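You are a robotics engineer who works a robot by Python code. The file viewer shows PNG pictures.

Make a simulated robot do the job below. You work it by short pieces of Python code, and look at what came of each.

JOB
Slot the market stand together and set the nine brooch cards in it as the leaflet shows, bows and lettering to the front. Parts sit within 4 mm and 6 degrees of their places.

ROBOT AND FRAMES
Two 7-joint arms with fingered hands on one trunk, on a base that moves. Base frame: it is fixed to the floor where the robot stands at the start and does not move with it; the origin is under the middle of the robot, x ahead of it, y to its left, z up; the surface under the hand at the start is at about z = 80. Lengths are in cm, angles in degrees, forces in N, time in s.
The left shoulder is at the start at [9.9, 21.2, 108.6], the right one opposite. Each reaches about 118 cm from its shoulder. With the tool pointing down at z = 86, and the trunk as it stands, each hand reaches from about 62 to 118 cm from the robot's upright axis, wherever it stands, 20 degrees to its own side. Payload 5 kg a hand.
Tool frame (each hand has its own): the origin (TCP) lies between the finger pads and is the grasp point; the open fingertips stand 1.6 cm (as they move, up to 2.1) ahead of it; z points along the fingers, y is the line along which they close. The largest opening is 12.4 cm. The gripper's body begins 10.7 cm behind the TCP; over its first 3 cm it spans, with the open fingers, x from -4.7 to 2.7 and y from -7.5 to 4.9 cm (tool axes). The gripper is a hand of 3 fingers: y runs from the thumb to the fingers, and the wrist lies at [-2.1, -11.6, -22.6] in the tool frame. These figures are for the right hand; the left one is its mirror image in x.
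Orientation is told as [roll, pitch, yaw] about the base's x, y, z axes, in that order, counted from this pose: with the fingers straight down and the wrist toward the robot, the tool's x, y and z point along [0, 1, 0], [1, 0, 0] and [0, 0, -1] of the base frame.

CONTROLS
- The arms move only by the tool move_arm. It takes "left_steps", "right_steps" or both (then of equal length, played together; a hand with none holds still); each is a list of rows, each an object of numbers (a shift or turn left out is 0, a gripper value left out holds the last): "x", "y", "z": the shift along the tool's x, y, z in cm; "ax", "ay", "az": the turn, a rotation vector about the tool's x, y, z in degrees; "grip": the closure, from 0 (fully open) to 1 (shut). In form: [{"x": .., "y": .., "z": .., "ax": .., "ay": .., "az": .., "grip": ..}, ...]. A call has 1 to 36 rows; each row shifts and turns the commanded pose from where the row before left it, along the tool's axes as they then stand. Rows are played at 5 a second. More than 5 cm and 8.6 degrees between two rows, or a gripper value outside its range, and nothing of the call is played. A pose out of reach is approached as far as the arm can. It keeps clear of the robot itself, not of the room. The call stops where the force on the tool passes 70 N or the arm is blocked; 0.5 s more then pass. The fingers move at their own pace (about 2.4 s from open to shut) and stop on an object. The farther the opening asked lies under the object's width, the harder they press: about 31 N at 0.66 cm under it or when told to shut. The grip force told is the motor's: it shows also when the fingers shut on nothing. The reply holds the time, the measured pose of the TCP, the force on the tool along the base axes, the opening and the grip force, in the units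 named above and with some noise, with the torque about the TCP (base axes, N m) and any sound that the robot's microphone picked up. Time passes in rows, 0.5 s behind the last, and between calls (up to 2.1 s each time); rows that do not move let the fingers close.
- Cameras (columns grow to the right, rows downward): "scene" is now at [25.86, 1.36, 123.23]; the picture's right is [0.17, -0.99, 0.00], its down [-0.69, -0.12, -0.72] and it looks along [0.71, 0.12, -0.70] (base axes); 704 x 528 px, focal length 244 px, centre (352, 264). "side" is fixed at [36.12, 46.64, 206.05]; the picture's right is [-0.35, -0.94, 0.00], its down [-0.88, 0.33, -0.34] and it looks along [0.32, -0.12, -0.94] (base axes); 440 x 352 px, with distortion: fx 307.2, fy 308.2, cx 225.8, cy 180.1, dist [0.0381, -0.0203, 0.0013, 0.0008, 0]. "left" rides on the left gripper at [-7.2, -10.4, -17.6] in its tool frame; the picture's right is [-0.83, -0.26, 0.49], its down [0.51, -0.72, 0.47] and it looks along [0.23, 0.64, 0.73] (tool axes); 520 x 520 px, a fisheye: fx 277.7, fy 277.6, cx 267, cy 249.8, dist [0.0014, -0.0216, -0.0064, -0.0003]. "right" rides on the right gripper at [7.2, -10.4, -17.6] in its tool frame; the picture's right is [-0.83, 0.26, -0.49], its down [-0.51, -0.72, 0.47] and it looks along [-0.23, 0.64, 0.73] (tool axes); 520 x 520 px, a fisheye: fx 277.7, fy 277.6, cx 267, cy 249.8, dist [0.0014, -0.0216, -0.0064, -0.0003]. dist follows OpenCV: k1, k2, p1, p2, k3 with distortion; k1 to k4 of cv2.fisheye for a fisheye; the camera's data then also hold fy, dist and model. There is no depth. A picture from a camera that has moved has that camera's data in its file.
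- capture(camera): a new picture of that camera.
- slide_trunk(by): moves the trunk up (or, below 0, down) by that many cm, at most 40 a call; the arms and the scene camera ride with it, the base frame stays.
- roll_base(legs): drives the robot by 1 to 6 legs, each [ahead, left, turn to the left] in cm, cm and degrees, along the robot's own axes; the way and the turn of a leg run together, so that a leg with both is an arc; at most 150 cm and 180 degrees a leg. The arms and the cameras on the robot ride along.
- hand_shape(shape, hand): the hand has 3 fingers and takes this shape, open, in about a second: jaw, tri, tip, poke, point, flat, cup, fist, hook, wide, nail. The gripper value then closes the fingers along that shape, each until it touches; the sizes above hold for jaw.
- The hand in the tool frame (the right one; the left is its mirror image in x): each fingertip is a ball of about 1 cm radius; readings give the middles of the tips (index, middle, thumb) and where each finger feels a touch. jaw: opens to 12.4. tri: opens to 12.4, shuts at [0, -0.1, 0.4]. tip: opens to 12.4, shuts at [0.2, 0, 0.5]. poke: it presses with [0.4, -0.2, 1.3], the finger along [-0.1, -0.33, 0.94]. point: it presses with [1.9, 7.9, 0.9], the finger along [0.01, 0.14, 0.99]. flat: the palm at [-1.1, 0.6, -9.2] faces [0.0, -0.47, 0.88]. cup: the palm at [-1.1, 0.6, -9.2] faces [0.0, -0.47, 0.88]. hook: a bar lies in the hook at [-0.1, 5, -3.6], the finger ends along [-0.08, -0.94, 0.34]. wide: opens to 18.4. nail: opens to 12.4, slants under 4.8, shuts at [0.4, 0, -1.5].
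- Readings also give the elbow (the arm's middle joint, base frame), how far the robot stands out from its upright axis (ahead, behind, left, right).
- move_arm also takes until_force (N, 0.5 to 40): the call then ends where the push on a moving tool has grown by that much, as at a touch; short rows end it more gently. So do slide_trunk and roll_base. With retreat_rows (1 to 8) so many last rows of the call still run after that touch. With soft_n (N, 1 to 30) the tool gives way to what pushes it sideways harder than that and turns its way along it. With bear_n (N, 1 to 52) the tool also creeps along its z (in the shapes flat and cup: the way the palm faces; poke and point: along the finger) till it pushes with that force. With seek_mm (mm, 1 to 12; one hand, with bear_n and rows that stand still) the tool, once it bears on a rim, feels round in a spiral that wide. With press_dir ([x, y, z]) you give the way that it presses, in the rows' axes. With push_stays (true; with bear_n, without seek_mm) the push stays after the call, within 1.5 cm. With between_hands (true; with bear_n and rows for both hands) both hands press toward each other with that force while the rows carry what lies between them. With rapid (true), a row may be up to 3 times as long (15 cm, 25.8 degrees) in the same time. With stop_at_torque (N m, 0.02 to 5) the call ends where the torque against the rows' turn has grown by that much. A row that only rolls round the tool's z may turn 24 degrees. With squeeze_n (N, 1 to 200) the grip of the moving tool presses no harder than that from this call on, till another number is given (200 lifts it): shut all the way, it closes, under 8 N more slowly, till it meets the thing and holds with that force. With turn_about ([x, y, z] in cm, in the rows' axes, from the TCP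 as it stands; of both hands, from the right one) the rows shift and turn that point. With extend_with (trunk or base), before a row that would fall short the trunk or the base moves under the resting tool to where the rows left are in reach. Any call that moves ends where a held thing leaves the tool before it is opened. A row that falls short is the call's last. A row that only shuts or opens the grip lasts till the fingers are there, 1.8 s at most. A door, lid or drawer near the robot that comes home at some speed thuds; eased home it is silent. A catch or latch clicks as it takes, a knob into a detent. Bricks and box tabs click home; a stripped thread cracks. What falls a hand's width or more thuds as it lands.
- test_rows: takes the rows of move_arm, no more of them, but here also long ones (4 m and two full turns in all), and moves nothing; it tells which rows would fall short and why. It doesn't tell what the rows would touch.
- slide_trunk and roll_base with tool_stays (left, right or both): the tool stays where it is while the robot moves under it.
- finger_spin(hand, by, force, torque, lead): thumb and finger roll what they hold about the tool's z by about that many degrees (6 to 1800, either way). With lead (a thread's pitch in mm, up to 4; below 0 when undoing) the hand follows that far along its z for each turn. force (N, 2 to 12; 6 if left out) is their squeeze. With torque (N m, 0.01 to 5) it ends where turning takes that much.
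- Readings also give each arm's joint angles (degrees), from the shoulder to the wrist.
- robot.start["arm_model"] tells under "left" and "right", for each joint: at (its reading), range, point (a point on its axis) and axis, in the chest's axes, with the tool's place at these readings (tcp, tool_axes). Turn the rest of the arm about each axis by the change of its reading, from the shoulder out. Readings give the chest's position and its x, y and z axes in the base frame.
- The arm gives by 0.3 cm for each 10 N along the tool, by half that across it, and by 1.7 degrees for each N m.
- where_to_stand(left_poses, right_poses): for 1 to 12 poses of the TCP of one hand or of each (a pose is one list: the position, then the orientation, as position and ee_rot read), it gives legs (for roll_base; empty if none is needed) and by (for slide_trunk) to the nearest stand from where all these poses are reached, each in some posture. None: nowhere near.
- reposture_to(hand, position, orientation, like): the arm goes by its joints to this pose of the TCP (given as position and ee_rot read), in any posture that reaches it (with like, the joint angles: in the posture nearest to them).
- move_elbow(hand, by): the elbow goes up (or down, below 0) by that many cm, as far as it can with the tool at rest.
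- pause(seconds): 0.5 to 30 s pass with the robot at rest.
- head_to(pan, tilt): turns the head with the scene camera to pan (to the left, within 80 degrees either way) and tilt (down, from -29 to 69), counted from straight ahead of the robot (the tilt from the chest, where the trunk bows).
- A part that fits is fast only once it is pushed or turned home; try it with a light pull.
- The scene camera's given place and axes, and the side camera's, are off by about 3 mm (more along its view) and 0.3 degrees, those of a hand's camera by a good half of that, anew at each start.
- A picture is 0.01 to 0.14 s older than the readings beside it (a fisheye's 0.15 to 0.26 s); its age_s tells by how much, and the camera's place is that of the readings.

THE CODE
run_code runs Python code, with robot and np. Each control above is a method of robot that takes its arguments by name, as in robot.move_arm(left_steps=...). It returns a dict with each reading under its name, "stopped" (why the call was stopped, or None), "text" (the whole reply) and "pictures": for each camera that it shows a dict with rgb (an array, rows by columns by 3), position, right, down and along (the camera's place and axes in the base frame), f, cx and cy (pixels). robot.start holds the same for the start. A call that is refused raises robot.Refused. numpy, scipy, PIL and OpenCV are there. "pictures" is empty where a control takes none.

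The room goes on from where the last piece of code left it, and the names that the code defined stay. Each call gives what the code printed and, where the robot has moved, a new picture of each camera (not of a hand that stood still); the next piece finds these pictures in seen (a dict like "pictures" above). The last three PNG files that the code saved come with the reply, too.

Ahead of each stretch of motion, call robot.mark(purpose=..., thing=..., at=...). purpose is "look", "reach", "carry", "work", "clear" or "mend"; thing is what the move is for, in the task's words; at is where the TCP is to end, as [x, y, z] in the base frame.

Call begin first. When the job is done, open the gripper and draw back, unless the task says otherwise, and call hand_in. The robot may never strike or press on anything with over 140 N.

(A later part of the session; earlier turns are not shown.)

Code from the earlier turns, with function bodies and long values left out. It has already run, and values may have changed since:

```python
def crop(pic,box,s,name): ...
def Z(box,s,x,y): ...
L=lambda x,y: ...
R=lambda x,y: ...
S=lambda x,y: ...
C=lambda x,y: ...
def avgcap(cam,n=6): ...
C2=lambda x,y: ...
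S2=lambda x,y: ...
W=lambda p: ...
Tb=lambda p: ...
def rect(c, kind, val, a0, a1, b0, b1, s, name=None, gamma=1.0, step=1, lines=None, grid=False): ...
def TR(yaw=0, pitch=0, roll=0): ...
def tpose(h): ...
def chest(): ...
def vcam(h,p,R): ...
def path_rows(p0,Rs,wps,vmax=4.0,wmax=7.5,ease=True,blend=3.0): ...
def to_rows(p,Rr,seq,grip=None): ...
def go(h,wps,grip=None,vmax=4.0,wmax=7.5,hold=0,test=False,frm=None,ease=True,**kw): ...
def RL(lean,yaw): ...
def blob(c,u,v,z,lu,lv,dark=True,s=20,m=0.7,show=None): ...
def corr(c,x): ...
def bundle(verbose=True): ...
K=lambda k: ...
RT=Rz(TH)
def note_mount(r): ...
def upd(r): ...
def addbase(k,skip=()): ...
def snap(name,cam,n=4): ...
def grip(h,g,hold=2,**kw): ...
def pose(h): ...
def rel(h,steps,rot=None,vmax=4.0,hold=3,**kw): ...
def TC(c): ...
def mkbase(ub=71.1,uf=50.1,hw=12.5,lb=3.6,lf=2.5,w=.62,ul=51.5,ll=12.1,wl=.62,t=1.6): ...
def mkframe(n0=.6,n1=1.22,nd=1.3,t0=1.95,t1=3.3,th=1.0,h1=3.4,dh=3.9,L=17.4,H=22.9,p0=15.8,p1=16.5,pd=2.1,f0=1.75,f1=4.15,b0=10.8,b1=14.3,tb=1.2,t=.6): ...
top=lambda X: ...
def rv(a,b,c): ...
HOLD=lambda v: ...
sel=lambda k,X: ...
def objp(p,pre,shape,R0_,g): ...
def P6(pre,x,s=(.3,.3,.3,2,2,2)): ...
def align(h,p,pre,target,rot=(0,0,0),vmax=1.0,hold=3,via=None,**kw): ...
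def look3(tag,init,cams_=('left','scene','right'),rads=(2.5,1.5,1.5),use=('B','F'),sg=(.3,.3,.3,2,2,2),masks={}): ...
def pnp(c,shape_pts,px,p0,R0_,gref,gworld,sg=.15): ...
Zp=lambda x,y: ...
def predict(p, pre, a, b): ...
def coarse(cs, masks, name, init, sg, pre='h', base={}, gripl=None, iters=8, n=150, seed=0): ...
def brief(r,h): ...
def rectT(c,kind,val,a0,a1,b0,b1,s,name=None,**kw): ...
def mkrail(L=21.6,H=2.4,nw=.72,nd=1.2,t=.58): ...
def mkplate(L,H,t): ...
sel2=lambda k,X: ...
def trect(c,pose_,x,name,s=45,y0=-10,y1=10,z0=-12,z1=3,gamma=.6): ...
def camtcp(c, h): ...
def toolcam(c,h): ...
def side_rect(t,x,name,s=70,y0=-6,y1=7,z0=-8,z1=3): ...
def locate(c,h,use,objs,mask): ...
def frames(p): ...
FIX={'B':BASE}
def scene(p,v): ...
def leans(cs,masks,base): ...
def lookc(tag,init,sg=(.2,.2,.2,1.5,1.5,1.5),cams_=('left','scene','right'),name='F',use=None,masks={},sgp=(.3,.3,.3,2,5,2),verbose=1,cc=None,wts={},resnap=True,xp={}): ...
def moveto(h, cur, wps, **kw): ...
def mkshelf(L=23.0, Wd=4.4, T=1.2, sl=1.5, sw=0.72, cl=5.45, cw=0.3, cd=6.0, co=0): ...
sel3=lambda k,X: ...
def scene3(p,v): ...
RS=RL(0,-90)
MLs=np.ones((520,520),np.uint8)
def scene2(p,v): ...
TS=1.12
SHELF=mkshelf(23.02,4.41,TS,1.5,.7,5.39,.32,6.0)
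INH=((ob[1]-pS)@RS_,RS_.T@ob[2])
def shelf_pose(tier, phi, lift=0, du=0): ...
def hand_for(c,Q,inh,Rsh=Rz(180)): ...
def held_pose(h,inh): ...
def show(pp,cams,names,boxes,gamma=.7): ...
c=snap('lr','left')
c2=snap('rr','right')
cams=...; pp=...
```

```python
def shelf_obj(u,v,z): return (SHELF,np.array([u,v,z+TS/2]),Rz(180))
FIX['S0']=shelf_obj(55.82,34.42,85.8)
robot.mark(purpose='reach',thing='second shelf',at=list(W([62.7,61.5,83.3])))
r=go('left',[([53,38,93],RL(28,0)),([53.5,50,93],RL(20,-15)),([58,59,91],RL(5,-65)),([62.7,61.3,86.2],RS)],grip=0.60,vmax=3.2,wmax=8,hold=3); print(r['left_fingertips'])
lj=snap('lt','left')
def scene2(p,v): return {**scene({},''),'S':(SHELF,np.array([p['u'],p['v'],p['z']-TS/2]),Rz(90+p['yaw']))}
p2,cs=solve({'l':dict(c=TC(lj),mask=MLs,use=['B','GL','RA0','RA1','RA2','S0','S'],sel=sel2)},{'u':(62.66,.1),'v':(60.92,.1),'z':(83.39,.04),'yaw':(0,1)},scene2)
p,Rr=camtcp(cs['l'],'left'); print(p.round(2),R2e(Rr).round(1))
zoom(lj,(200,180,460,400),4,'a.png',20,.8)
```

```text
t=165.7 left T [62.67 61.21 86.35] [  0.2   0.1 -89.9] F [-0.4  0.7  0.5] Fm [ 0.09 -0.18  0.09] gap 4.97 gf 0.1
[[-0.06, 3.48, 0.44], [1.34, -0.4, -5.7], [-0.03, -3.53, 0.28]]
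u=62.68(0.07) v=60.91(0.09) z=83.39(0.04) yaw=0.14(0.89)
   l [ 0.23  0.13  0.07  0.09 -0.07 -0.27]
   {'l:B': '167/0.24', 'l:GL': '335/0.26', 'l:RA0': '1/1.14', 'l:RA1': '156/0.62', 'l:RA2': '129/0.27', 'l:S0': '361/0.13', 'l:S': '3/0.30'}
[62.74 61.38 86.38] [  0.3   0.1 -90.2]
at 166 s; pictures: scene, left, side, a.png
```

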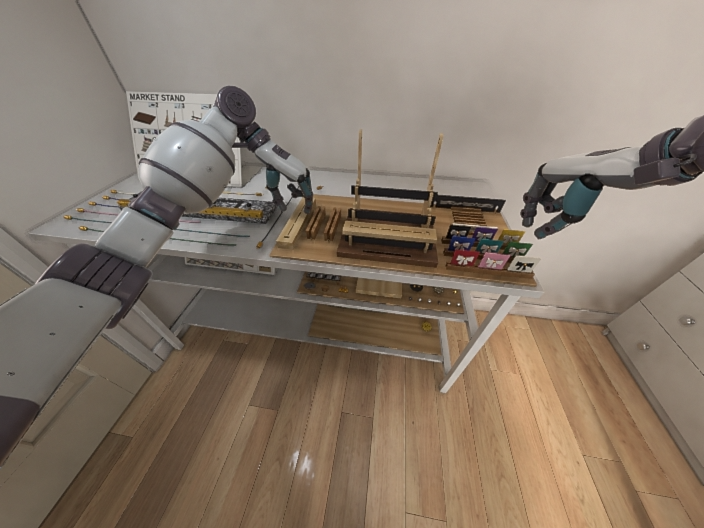

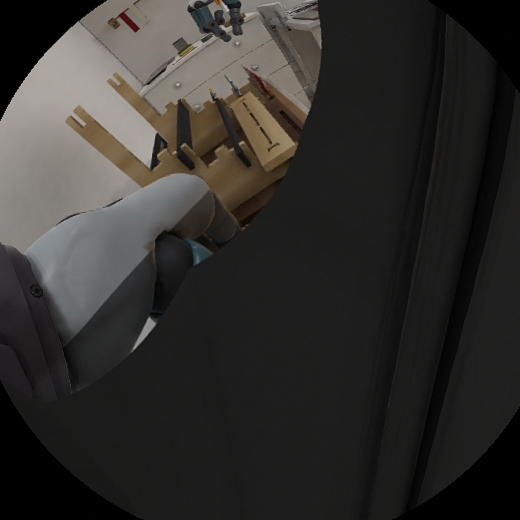

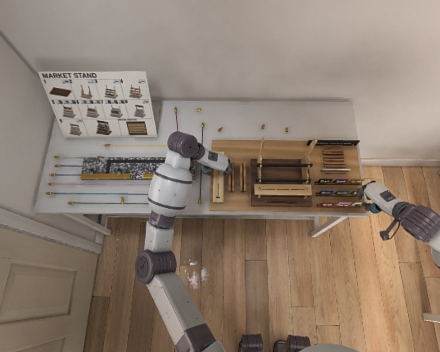

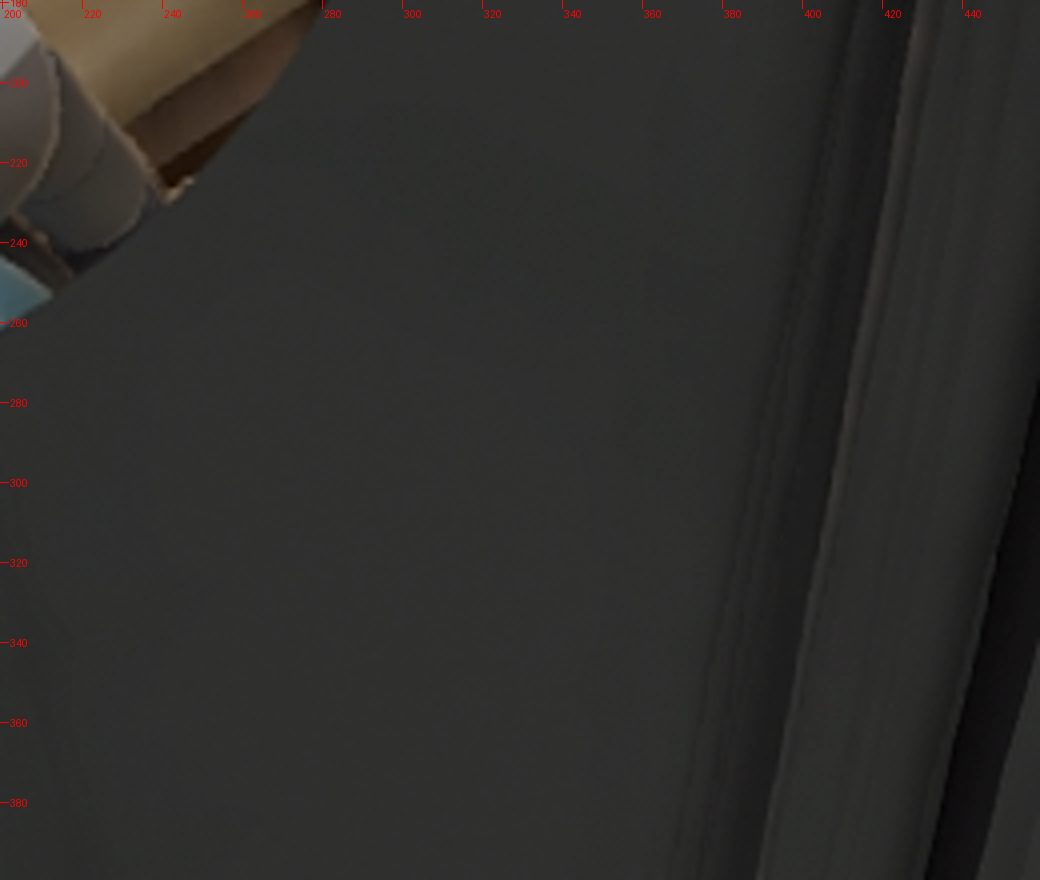

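```python
cur=((Tb(pose('left')[0])+p)/2,Rr)
r=moveto('left',cur,[([62.7,61.3,83.85],RS),([62.7,61.55,83.25],RS)],vmax=.5,hold=1,until_force=3); print(r['left_fingertips'])
```

```text
t=167.9 left T [62.61 61.46 83.31] [ -0.3  -0.  -89.9] F [-0.1  1.7  0.3] gap 4.93 gf 0.0 STOP stopped in row 9 (left hand): the force on the tool changed by as much as was asked; the commanded pose now li
    {'left_touch': [[-0.05, 4.73, -1.33], None, None]}
[[-0.06, 3.48, 0.44], [1.34, -0.4, -5.7], [-0.03, -3.53, 0.28]]
at 168 s; pictures: scene, left, side
```

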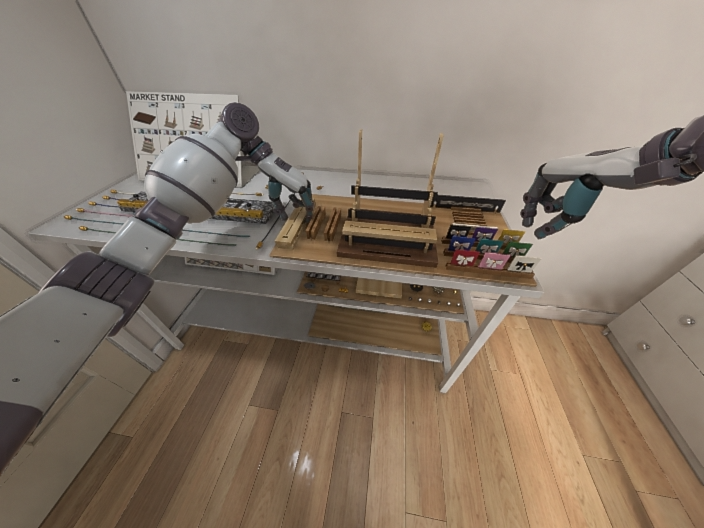

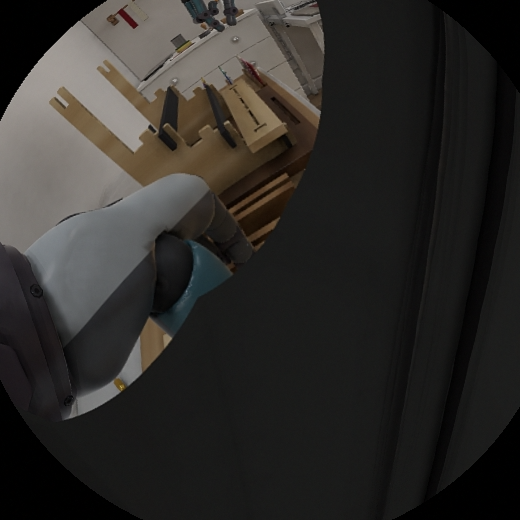

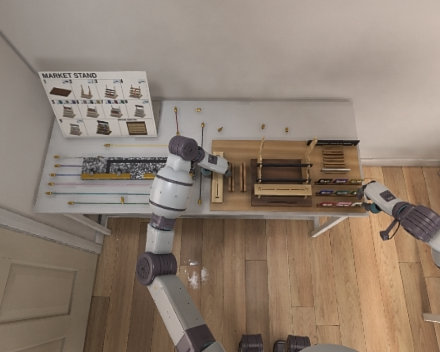

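```python
r=grip('left',1.0,hold=1,squeeze_n=12)
tt=r.get('left_touch'); assert tt and tt[0] and tt[2] and 4.1<tt[0][1]-tt[2][1]<4.8
robot.mark(purpose='carry',thing='second shelf',at=list(W([60.0,34.4,91.8])))
p=Tb(pose('left')[0])
r=go('left',[(p+[0,0,1.2],RS)],vmax=.6,ease=False)
c_,Q_=shelf_pose(1,33,1.3,-.1); pH,RH=hand_for(c_,Q_,INH)
wps=[(p+[0,0,5],RS),([59,61,93],RL(5,-65)),([58,59,95.5],RL(15,-25)),([58.5,52,96],RL(26,-3)),([59,40,95],RH),(pH+[-.2,1,.8],RH),(pH,RH)]
r=go('left',wps,vmax=3,wmax=7,hold=3); print(r['left_fingertips'])
ini=held_pose('left',INH); print(np.round(ini,2))
pp,cams=lookc('u',ini,sg=(.2,.2,.2,1.5,1.5,1.5),sgp=(.3,.3,.3,2,2,2),cc=['left','right'],wts={'scene':.4})
show(pp,cams,['GL','F','GR'],{'left':((140,180,460,420),3.6),'right':((60,60,240,240),4.5)})
```

```text
t=169.5 left T [62.62 61.44 83.29] [ -0.3   0.  -89.9] F [-0.3 -0.   0.4] Fm [ 0.12 -0.05  0.5 ] gap 4.0 gf 12.2
    {'left_touch': [[-0.15, 2.25, 0.55], None, [-0.03, -2.05, 0.29]]}
   tips [[-0.08, 2.97, 0.5], [1.3, -0.39, -6.63], [0.07, -2.88, 0.36]] {'left_touch': [[-0.15, 2.25, 0.55], None, [-0.03, -2.05, 0.29]]}
t=170.3 left T [62.54 61.36 84.62] [ -0.2   0.  -90. ] F [ 0.4  0.1 -0.5] gap 4.0 gf 12.0
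    {'left_touch': [[-0.11, 2.3, 0.54], None, [-0.01, -2.12, 0.26]]}
t=175.4 left T [59.96 34.53 92.93] [ -0.4 -33.5   1.1] F [ 0.4  0.1 -0.7] Fm [ 0.11 -0.18 -0.61] gap 4.0 gf 12.2
    {'left_touch': [[-0.09, 2.37, 0.44], None, [-0.12, -2.11, 0.32]]}
[[-0.08, 2.97, 0.5], [1.28, -0.22, -7.07], [-0.12, -2.92, 0.32]]
[ 58.65  34.52  90.88  -0.13 -33.29   0.14]
coarse [ 58.91  34.62  90.81  -0.73 -34.8   -0.14]  fit {'hu': 58.87, 'hv': 34.58, 'hz': 90.88, 'ha': -0.15, 'hb': -33.87, 'hc': 0.88, 'GLa': 0.03, 'GRa': -0.14, 'GLu': 0.03, 'GRu': 0.01}
at 175 s; pictures: scene, left, side, l.png, r.png
```

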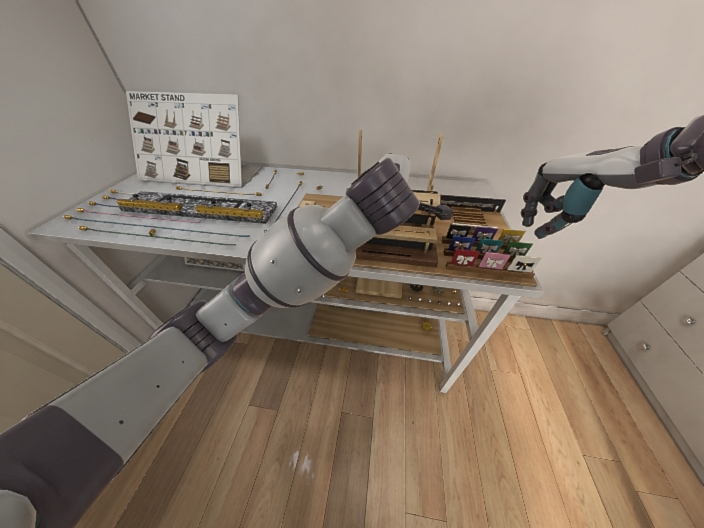

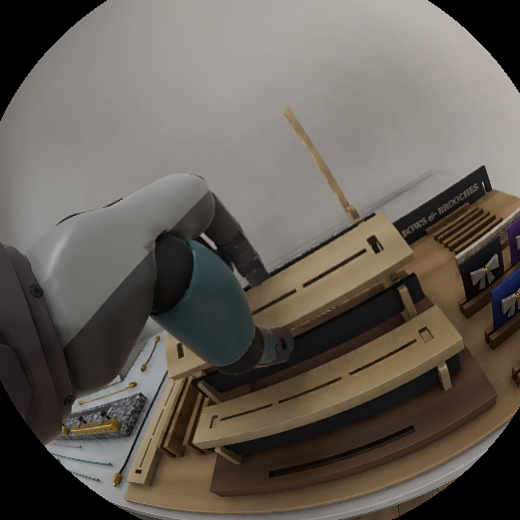

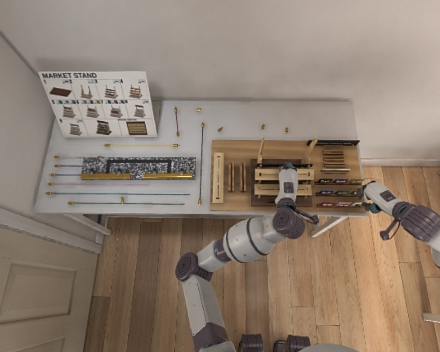

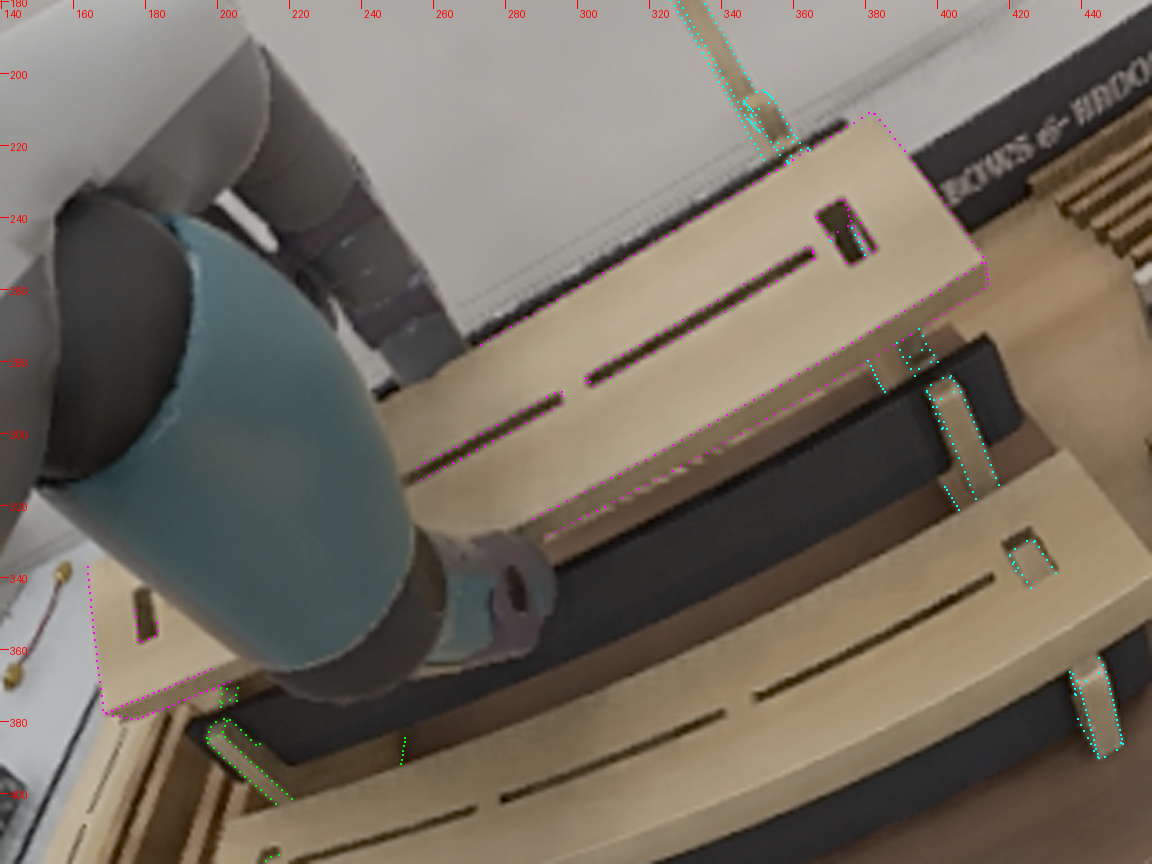

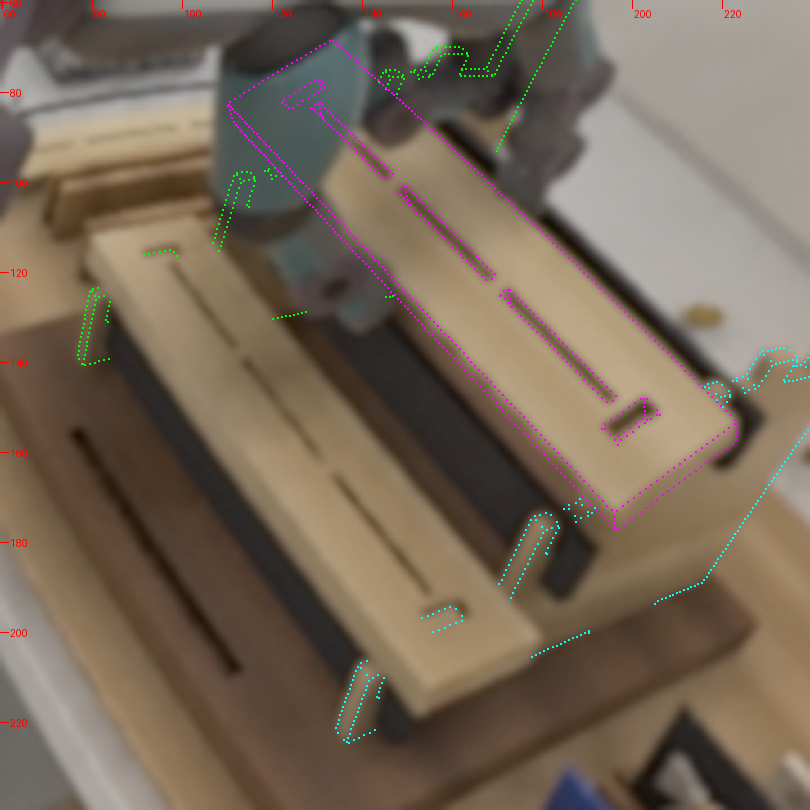

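```python
robot.mark(purpose='work',thing='second shelf onto the middle tabs',at=list(W([60.0,34.3,91.8])))
def shelf_look(tag,ini,sg=(.08,.08,.08,.5,.7,.5)):
    return lookc(tag,ini,sg=sg,sgp=(.3,.3,.3,2,2,2),cc=['left','right'],wts={'scene':.4})
r=align('left',pp,'h',[58.70,34.40,89.98],rot=(0,-33,0),vmax=.3,hold=3,until_force=2.5)
pp,cams=shelf_look('v',[58.7,34.4,89.98,0,-33,0])
```

```text
t=177.2 left T [59.79 34.31 92.16] [ -0.  -32.4  -0.1] F [-0.4  0.1 -1.3] Fm [-0.01  0.21 -1.13] gap 4.0 gf 11.6
    {'left_touch': [[-0.14, 2.2, 0.41], None, [-0.04, -2.14, 0.34]]}
coarse [ 58.6   34.37  90.16  -0.17 -33.02  -0.45]  fit {'hu': 58.65, 'hv': 34.33, 'hz': 90.14, 'ha': -0.09, 'hb': -32.89, 'hc': -0.22, 'GLa': 0.03, 'GRa': -0.16, 'GLu': 0.03, 'GRu': 0.02}
at 177 s; pictures: scene, left, side
```

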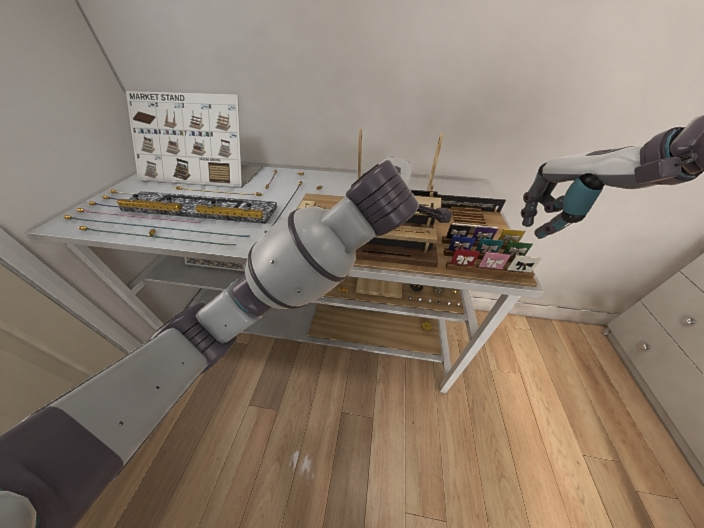

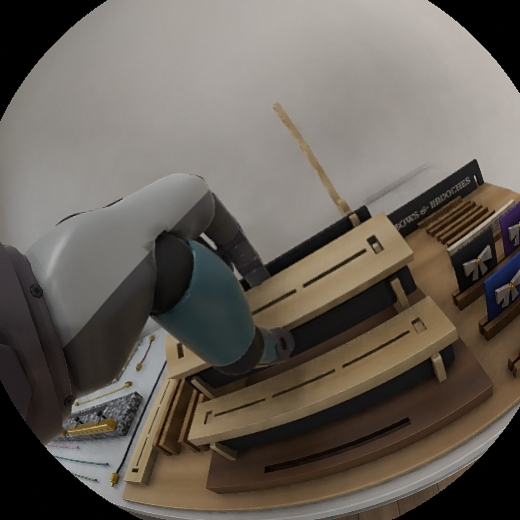

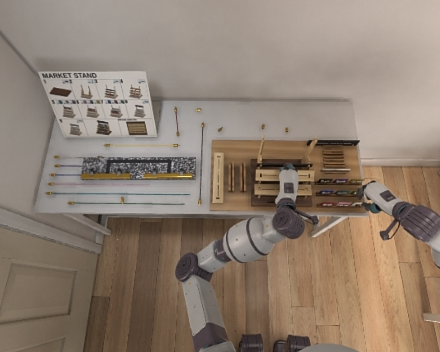

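```python
r=align('left',pp,'h',[58.70,34.395,89.78],rot=(0,-33,0),vmax=.1,hold=3,until_force=2.5)
pp,cams=shelf_look('w',[58.7,34.4,89.8,0,-33,0])
```

```text
t=179.2 left T [59.77 34.39 91.78] [  0.  -32.4   0.5] F [1.2 0.2 0.9] Fm [ 0.36 -0.05  0.45] gap 4.0 gf 11.9
    {'left_touch': [[-0.08, 2.34, 0.47], None, [-0.1, -2.03, 0.36]]}
coarse [ 58.76  34.37  89.65  -0.35 -34.16   0.25]  fit {'hu': 58.67, 'hv': 34.34, 'hz': 89.77, 'ha': 0.25, 'hb': -33.13, 'hc': 0.64, 'GLa': 0.08, 'GRa': -0.13, 'GLu': 0.02, 'GRu': 0.03}
at 179 s; pictures: scene, left, side
```

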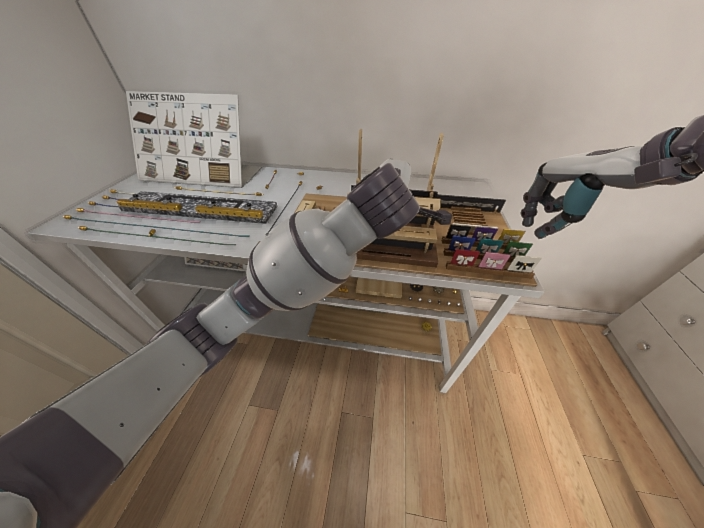

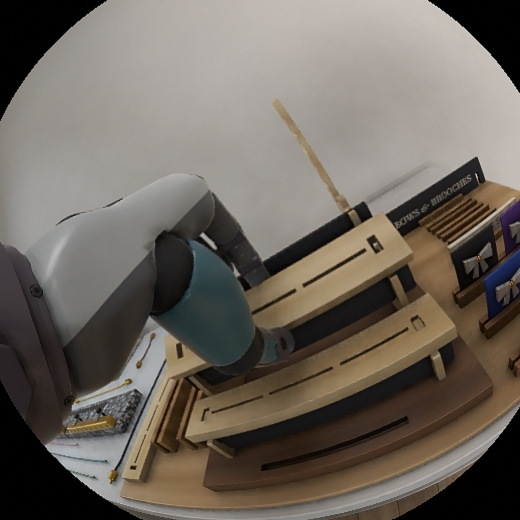

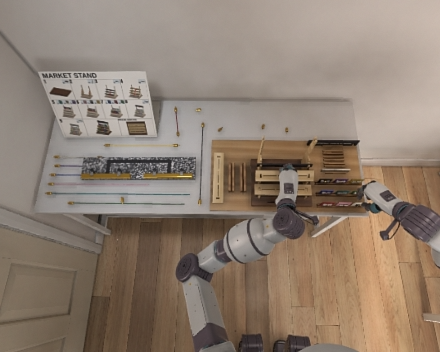

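```python
r=align('left',pp,'h',[58.71,34.39,89.80],rot=(0,-33,0),vmax=.1,hold=3)
pp,cams=shelf_look('x',[58.7,34.4,89.8,0,-33,0])
```

```text
t=180.1 left T [59.82 34.32 91.94] [  0.  -32.4  -0.4] F [ 0.4  0.6 -0.9] Fm [ 0.02  0.18 -0.82] gap 4.0 gf 11.8
    {'left_touch': [[-0.06, 2.29, 0.53], None, [-0.13, -2.12, 0.27]]}
coarse [ 58.73  34.3   89.82  -0.51 -33.64  -0.49]  fit {'hu': 58.78, 'hv': 34.31, 'hz': 89.81, 'ha': -0.1, 'hb': -33.26, 'hc': -0.1, 'GLa': 0.05, 'GRa': -0.16, 'GLu': 0.03, 'GRu': 0.02}
at 180 s; pictures: scene, side
```

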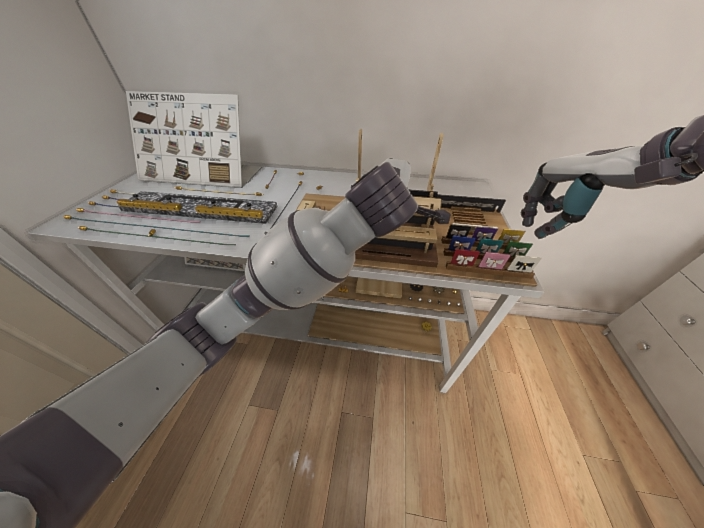

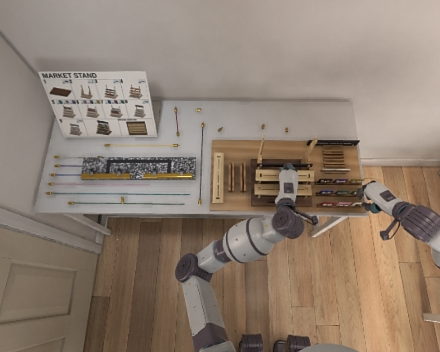

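```python
r=rel('left',[[-.04,.085,-.02]],vmax=.1,hold=3,ease=False)
pp,cams=shelf_look('y',[58.72,34.39,89.8,0,-33,0])
```

```text
t=181.2 left T [59.79 34.36 91.9 ] [ -0.  -32.5  -0.4] F [ 0.1 -0.2 -1.7] Fm [-0.02 -0.17 -0.72] gap 4.0 gf 12.1
    {'left_touch': [[-0.1, 2.27, 0.49], None, [-0.08, -2.1, 0.26]]}
coarse [ 58.71  34.32  89.8   -0.38 -32.95  -0.55]  fit {'hu': 58.72, 'hv': 34.35, 'hz': 89.81, 'ha': -0.12, 'hb': -32.98, 'hc': -0.1, 'GLa': 0.02, 'GRa': -0.18, 'GLu': 0.03, 'GRu': 0.02}
at 181 s; pictures: scene, side
```

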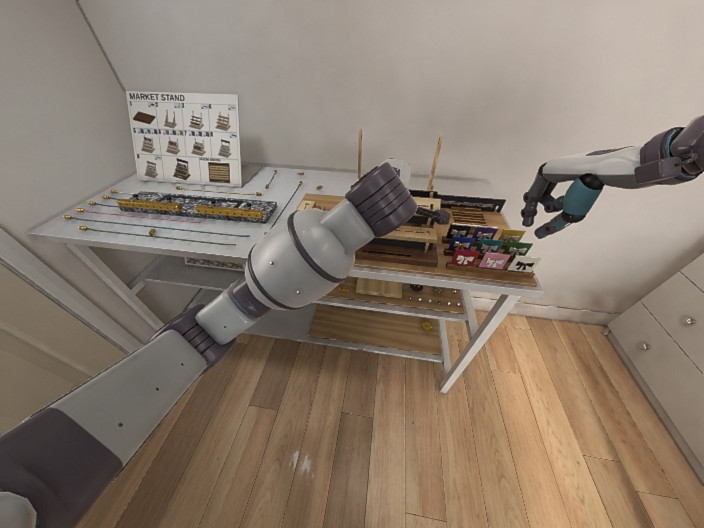

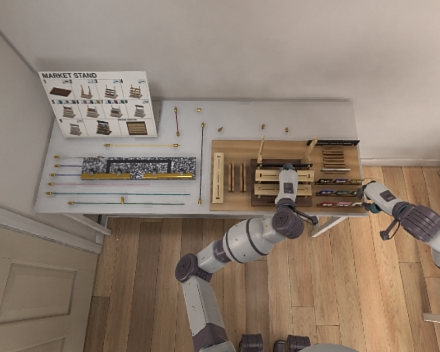

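```python
r=rel('left',[[0,.045,-.04]],vmax=.1,hold=0,ease=False)
robot.mark(purpose='clear',thing='second shelf',at=list(W([58.6,34.4,94.7])))
r=grip('left',0.625,hold=1)
r=rel('left',[[-.15,0,.6],[-1.2,0,2.8]],vmax=.45,hold=3)
pp,cams=lookc('z',[58.6,34.39,89.78,0,-6,0],sg=(.15,.07,.07,.5,10,.7),sgp=(.3,.3,.3,2,5,2),cc=['left','right'],wts={'scene':.4})
show(pp,cams,['GL','F','GR'],{'left':((140,180,500,440),3.3)})
```

```text
t=181.9 left T [59.75 34.45 91.82] [ -0.  -32.5  -0.3] F [ 0.5  0.2 -0.8] gap 4.0 gf 11.5
    {'left_touch': [[-0.12, 2.3, 0.47], None, [-0.02, -2.13, 0.27]]}
t=183.3 left T [59.81 34.44 91.81] [ -0.  -32.5  -0.3] F [-0.4  0.8  0.3] Fm [-0.07 -0.03 -0.16] gap 4.64 gf 0.0
   tips [[-0.04, 3.27, 0.49], [1.28, -0.48, -5.89], [0.0, -3.39, 0.44]] {}
t=185.8 left T [58.64 34.45 94.57] [  0.  -32.5  -0.3] F [ 0.4 -0.4  0. ] Fm [0.09 0.21 0.07] gap 4.64 gf 0.0
coarse [ 58.92  34.42  89.74  -0.76 -17.81  -1.22]  fit {'hu': 58.79, 'hv': 34.48, 'hz': 89.88, 'ha': -1.22, 'hb': -12.57, 'hc': -1.3, 'GLa': 0.35, 'GRa': -0.15, 'GLu': 0.0, 'GRu': 0.01}
at 186 s; pictures: scene, left, side, l.png
```

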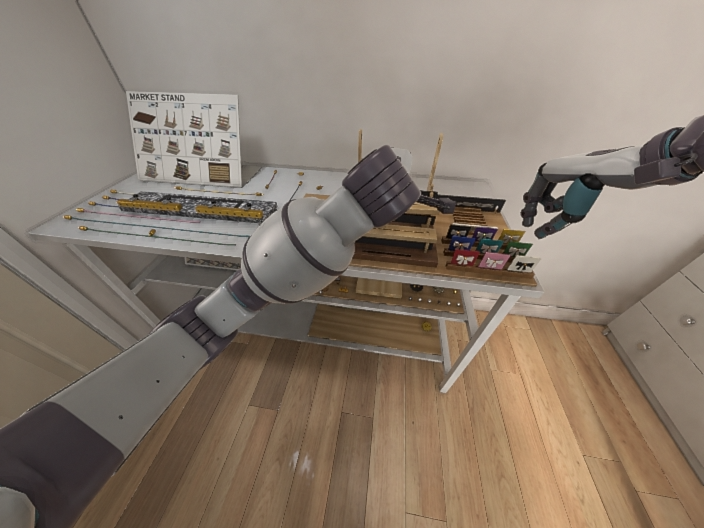

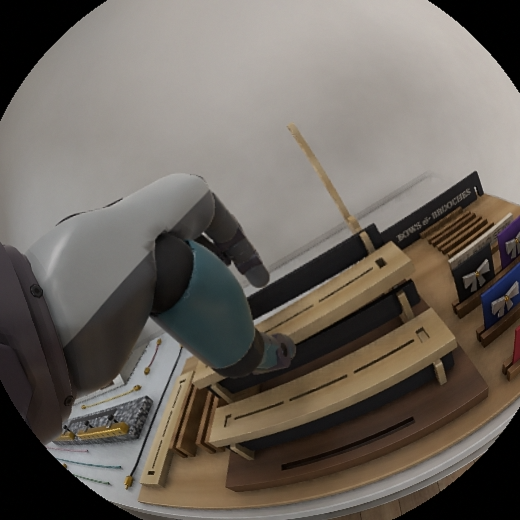

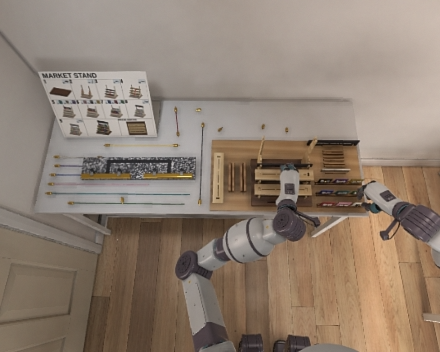

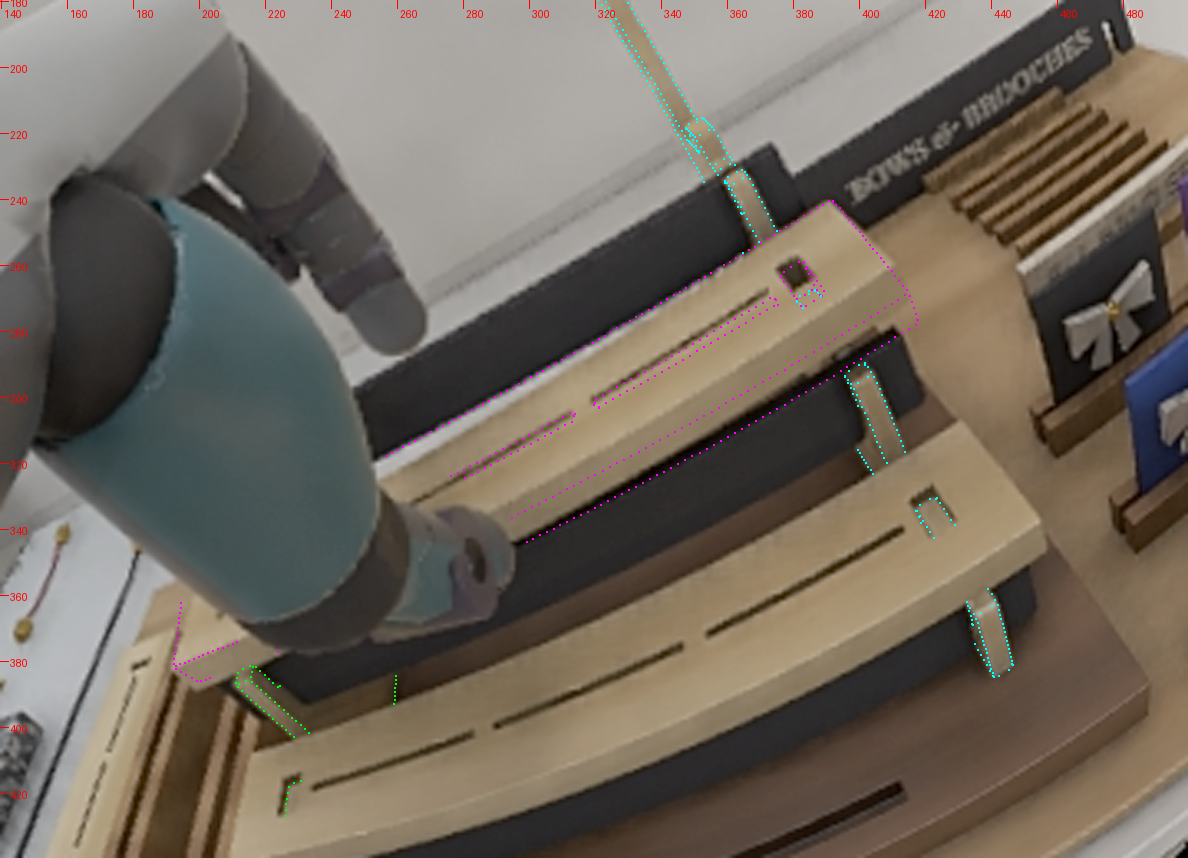

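```python
pp,cams=lookc('z',[58.65,34.45,90.28,-3,0,0],sg=(.15,.1,.1,.7,3,.7),sgp=(.3,.3,.3,2,5,2),cc=['left','right'],wts={'scene':.4},resnap=False,verbose=2)
show(pp,cams,['GL','F','GR'],{'left':((320,220,440,320),8),'right':((60,60,240,240),5)})
o=scene(pp,''); F=o['F']
for s in(1,-1):
    print('slot bottom centre',(F[1]+F[2]@[0,-s*9.5,-TS/2]).round(2))
for k in('GL','GR'): print(k,(o[k][1]+o[k][2]@[7.555,8.03,0]).round(2))
```

```text
hu=58.77(0.03) hv=34.44(0.01) hz=90.22(0.02) ha=-2.94(0.14) hb=-6.36(0.25) hc=-0.63(0.19) GLa=-0.04(0.09) GRa=-0.07(0.04) GLu=0.03(0.02) GRu=0.02(0.02)
   left [-0.01  0.22 -0.05 -0.05 -0.11 -0.04]
   scene [-0.05  0.01  0.01 -0.03 -0.02  0.02]
   right [-0.01  0.04  0.35 -0.01 -0.15 -0.14]
   {'left:B': '252/0.11', 'left:RA0': '52/0.88', 'left:RA1': '193/0.77', 'left:RA2': '115/0.38', 'left:S0': '465/0.13', 'left:GL': '75/0.13', 'left:GR': '284/0.28', 'left:F': '212/0.25', 'scene:B': '219/0.20', 'scene:RA0': '75/0.55', 'scene:RA1': '116/0.43', 'scene:RA2': '101/0.46', 'scene:S0': '315/0.19', 'scene:GL': '114/0.29', 'scene:GR': '236/0.21', 'scene:F': '202/0.48', 'right:B': '283/0.17', 'right:RA0': '86/0.42', 'right:RA1': '159/0.30', 'right:RA2': '172/0.14', 'right:S0': '461/0.29', 'right:GL': '207/0.51', 'right:GR': '280/0.30', 'right:F': '353/0.67'}
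coarse [58.87 34.42 90.2  -2.85 -3.63 -0.88]  fit {'hu': 58.77, 'hv': 34.44, 'hz': 90.22, 'ha': -2.94, 'hb': -6.36, 'hc': -0.63, 'GLa': -0.04, 'GRa': -0.07, 'GLu': 0.03, 'GRu': 0.02}
slot bottom centre [61.09 43.91 89.98]
slot bottom centre [60.83 24.94 90.94]
GL [60.72 43.9  90.78]
GR [60.71 24.9  90.78]
at 186 s; pictures: l.png, r.png
```

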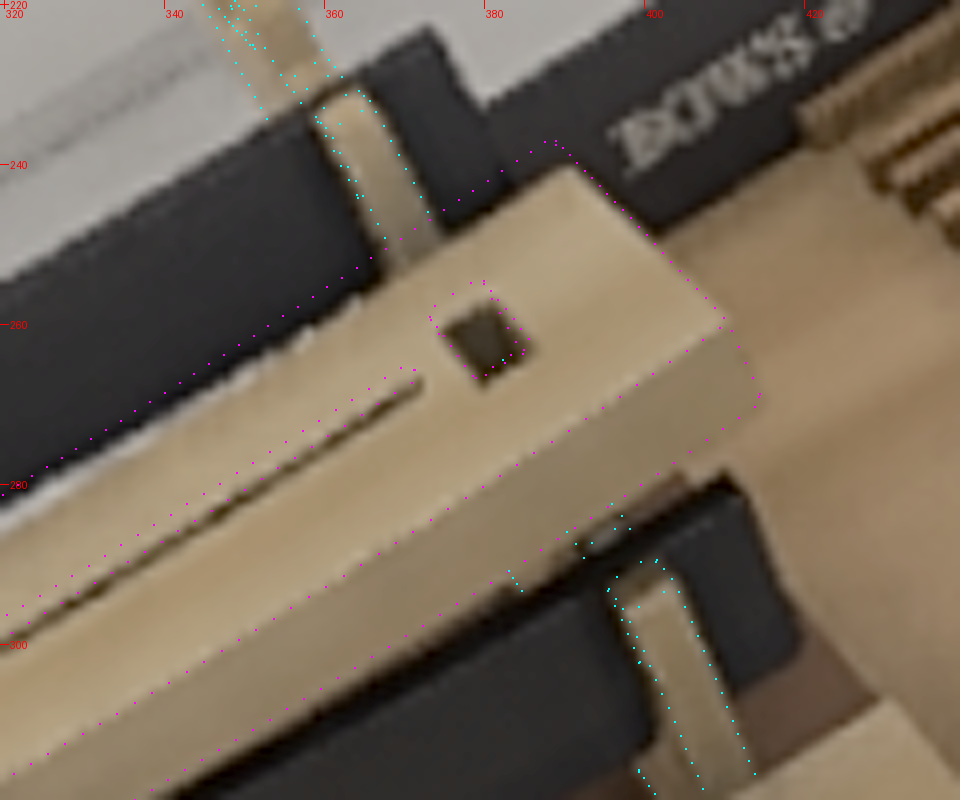

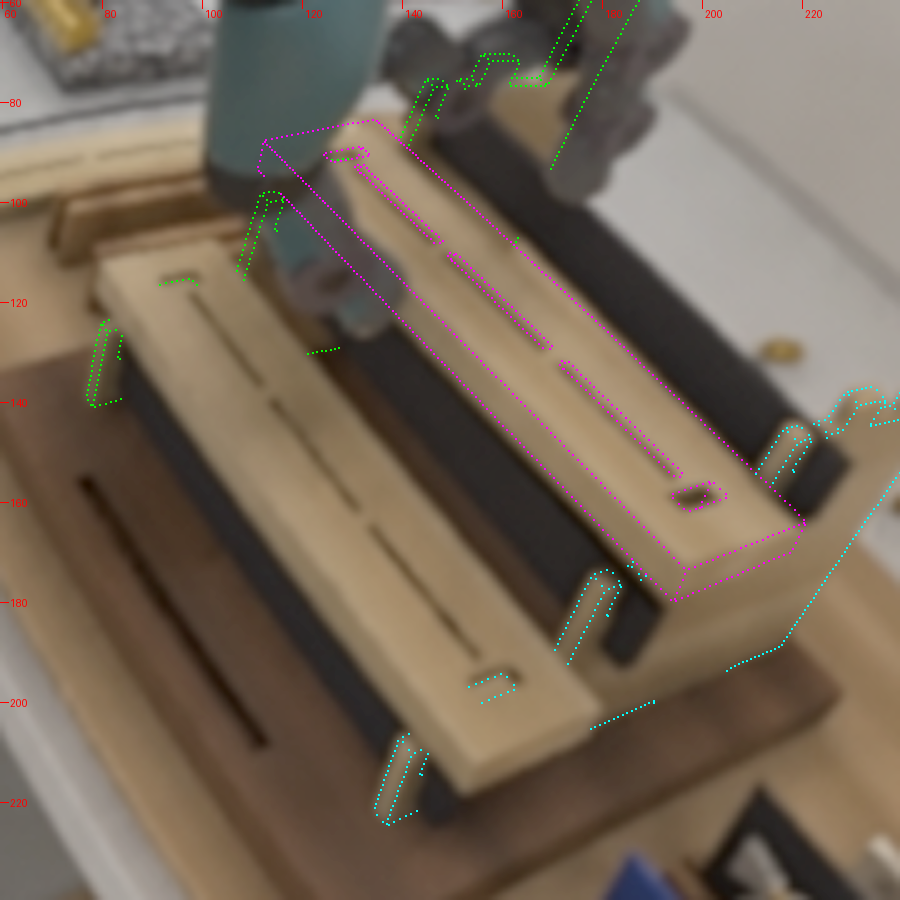

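```python
pp,cams=lookc('z',[58.65,34.45,90.25,-2.9,0,0],sg=(.1,.05,.05,.3,.5,.5),sgp=(.3,.3,.3,2,1,2),cc=['left','right'],wts={'scene':.3},resnap=False,verbose=2)
show(pp,cams,['GL','F','GR'],{'left':((170,220,440,410),4.5)})
def slotrep(pp,tier):
    o=scene(pp,''); F=o['F']
    for s,k in((1,'GL'),(-1,'GR')):
        a=F[1]+F[2]@[0,-s*9.5,-TS/2]; b=o[k][1]+o[k][2]@[2.555+5*tier,3.03+4*tier,0]; print(k,'slot minus tab foot',(a-b).round(2))
slotrep(pp,1)
```

```text
hu=58.43(0.02) hv=34.47(0.01) hz=90.35(0.02) ha=-3.07(0.09) hb=-0.62(0.17) hc=-0.90(0.14) GLa=-0.05(0.09) GRa=-0.09(0.04) GLu=0.03(0.02) GRu=0.01(0.02)
   left [-0.02  0.23 -0.05 -0.06 -0.14 -0.04]
   scene [-0.02  0.01  0.01 -0.02 -0.01  0.02]
   right [ 0.    0.05  0.32 -0.02 -0.16 -0.13]
   {'left:B': '252/0.12', 'left:RA0': '51/0.89', 'left:RA1': '182/0.77', 'left:RA2': '140/0.65', 'left:S0': '465/0.14', 'left:GL': '74/0.15', 'left:GR': '284/0.27', 'left:F': '288/0.17', 'scene:B': '212/0.20', 'scene:RA0': '75/0.55', 'scene:RA1': '117/0.43', 'scene:RA2': '115/0.55', 'scene:S0': '314/0.20', 'scene:GL': '116/0.30', 'scene:GR': '240/0.22', 'scene:F': '195/0.43', 'right:B': '283/0.20', 'right:RA0': '88/0.50', 'right:RA1': '148/0.26', 'right:RA2': '188/0.24', 'right:S0': '461/0.35', 'right:GL': '210/0.48', 'right:GR': '280/0.29', 'right:F': '371/0.32'}
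coarse [58.86 34.48 90.21 -3.08 -1.63 -1.21]  fit {'hu': 58.43, 'hv': 34.47, 'hz': 90.35, 'ha': -3.07, 'hb': -0.62, 'hc': -0.9, 'GLa': -0.05, 'GRa': -0.09, 'GLu': 0.03, 'GRu': 0.01}
GL slot minus tab foot [0.07 0.02 0.09]
GR slot minus tab foot [-0.22  0.04  1.1 ]
at 186 s; pictures: l.png
```

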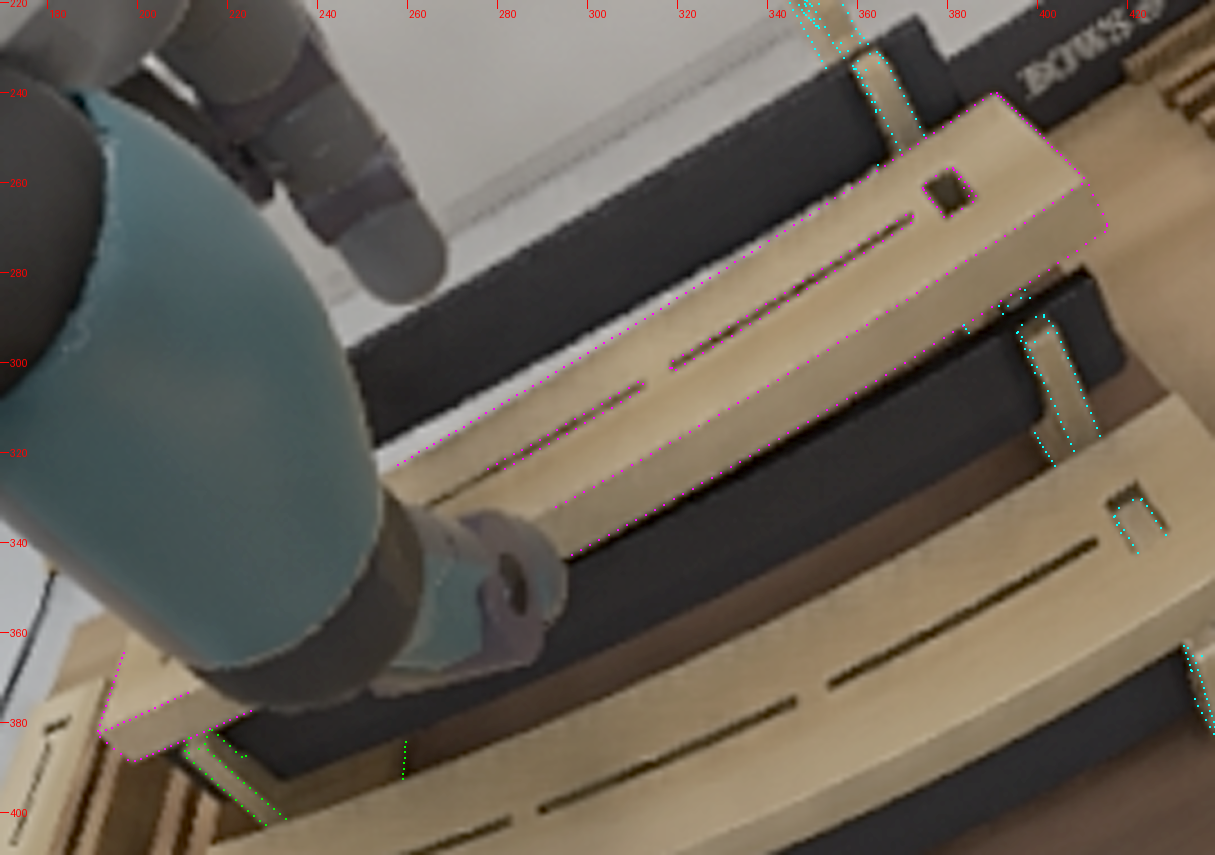

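```python
robot.mark(purpose='mend',thing='second shelf onto its right tab',at=list(W([59.6,29.5,92.8])))
cur=camtcp(cams['left'],'left'); print(cur[0].round(2)); RH=RT@cur[1]
r=moveto('left',cur,[([58.5,31,93.4],RH),([58.9,29.5,92.8],RH)],grip=0.77,vmax=1.5,hold=1); print(r['left_fingertips'])
r=rel('left',[[.72,0,0]],vmax=.08,hold=2,ease=False,until_force=2.0); print(r['left_fingertips'])
c=snap('lA2','left'); zoom(c,(140,180,500,440),3,'l.png',20,.7)
```

```text
[58.67 34.6  94.52]
t=187.4 left T [58.91 29.41 92.68] [ -0.  -32.4  -0.3] F [0.1 0.6 0.3] gap 2.74 gf 0.0
[[-0.24, 2.44, 0.57], [1.3, -0.45, -5.69], [-0.04, -2.42, 0.29]]
t=190.1 left T [59.51 29.31 92.74] [ -0.1 -32.4  -0.3] F [-0.2 -0.3  0.8] Fm [-0.13  0.11  0.04] gap 2.56 gf 0.0
    {'left_touch': [None, None, [-0.01, -1.8, 1.22]]}
[[-0.24, 2.44, 0.57], [1.3, -0.45, -5.69], [0.0, -2.49, 0.31]]
at 190 s; pictures: scene, left, side, l.png
```

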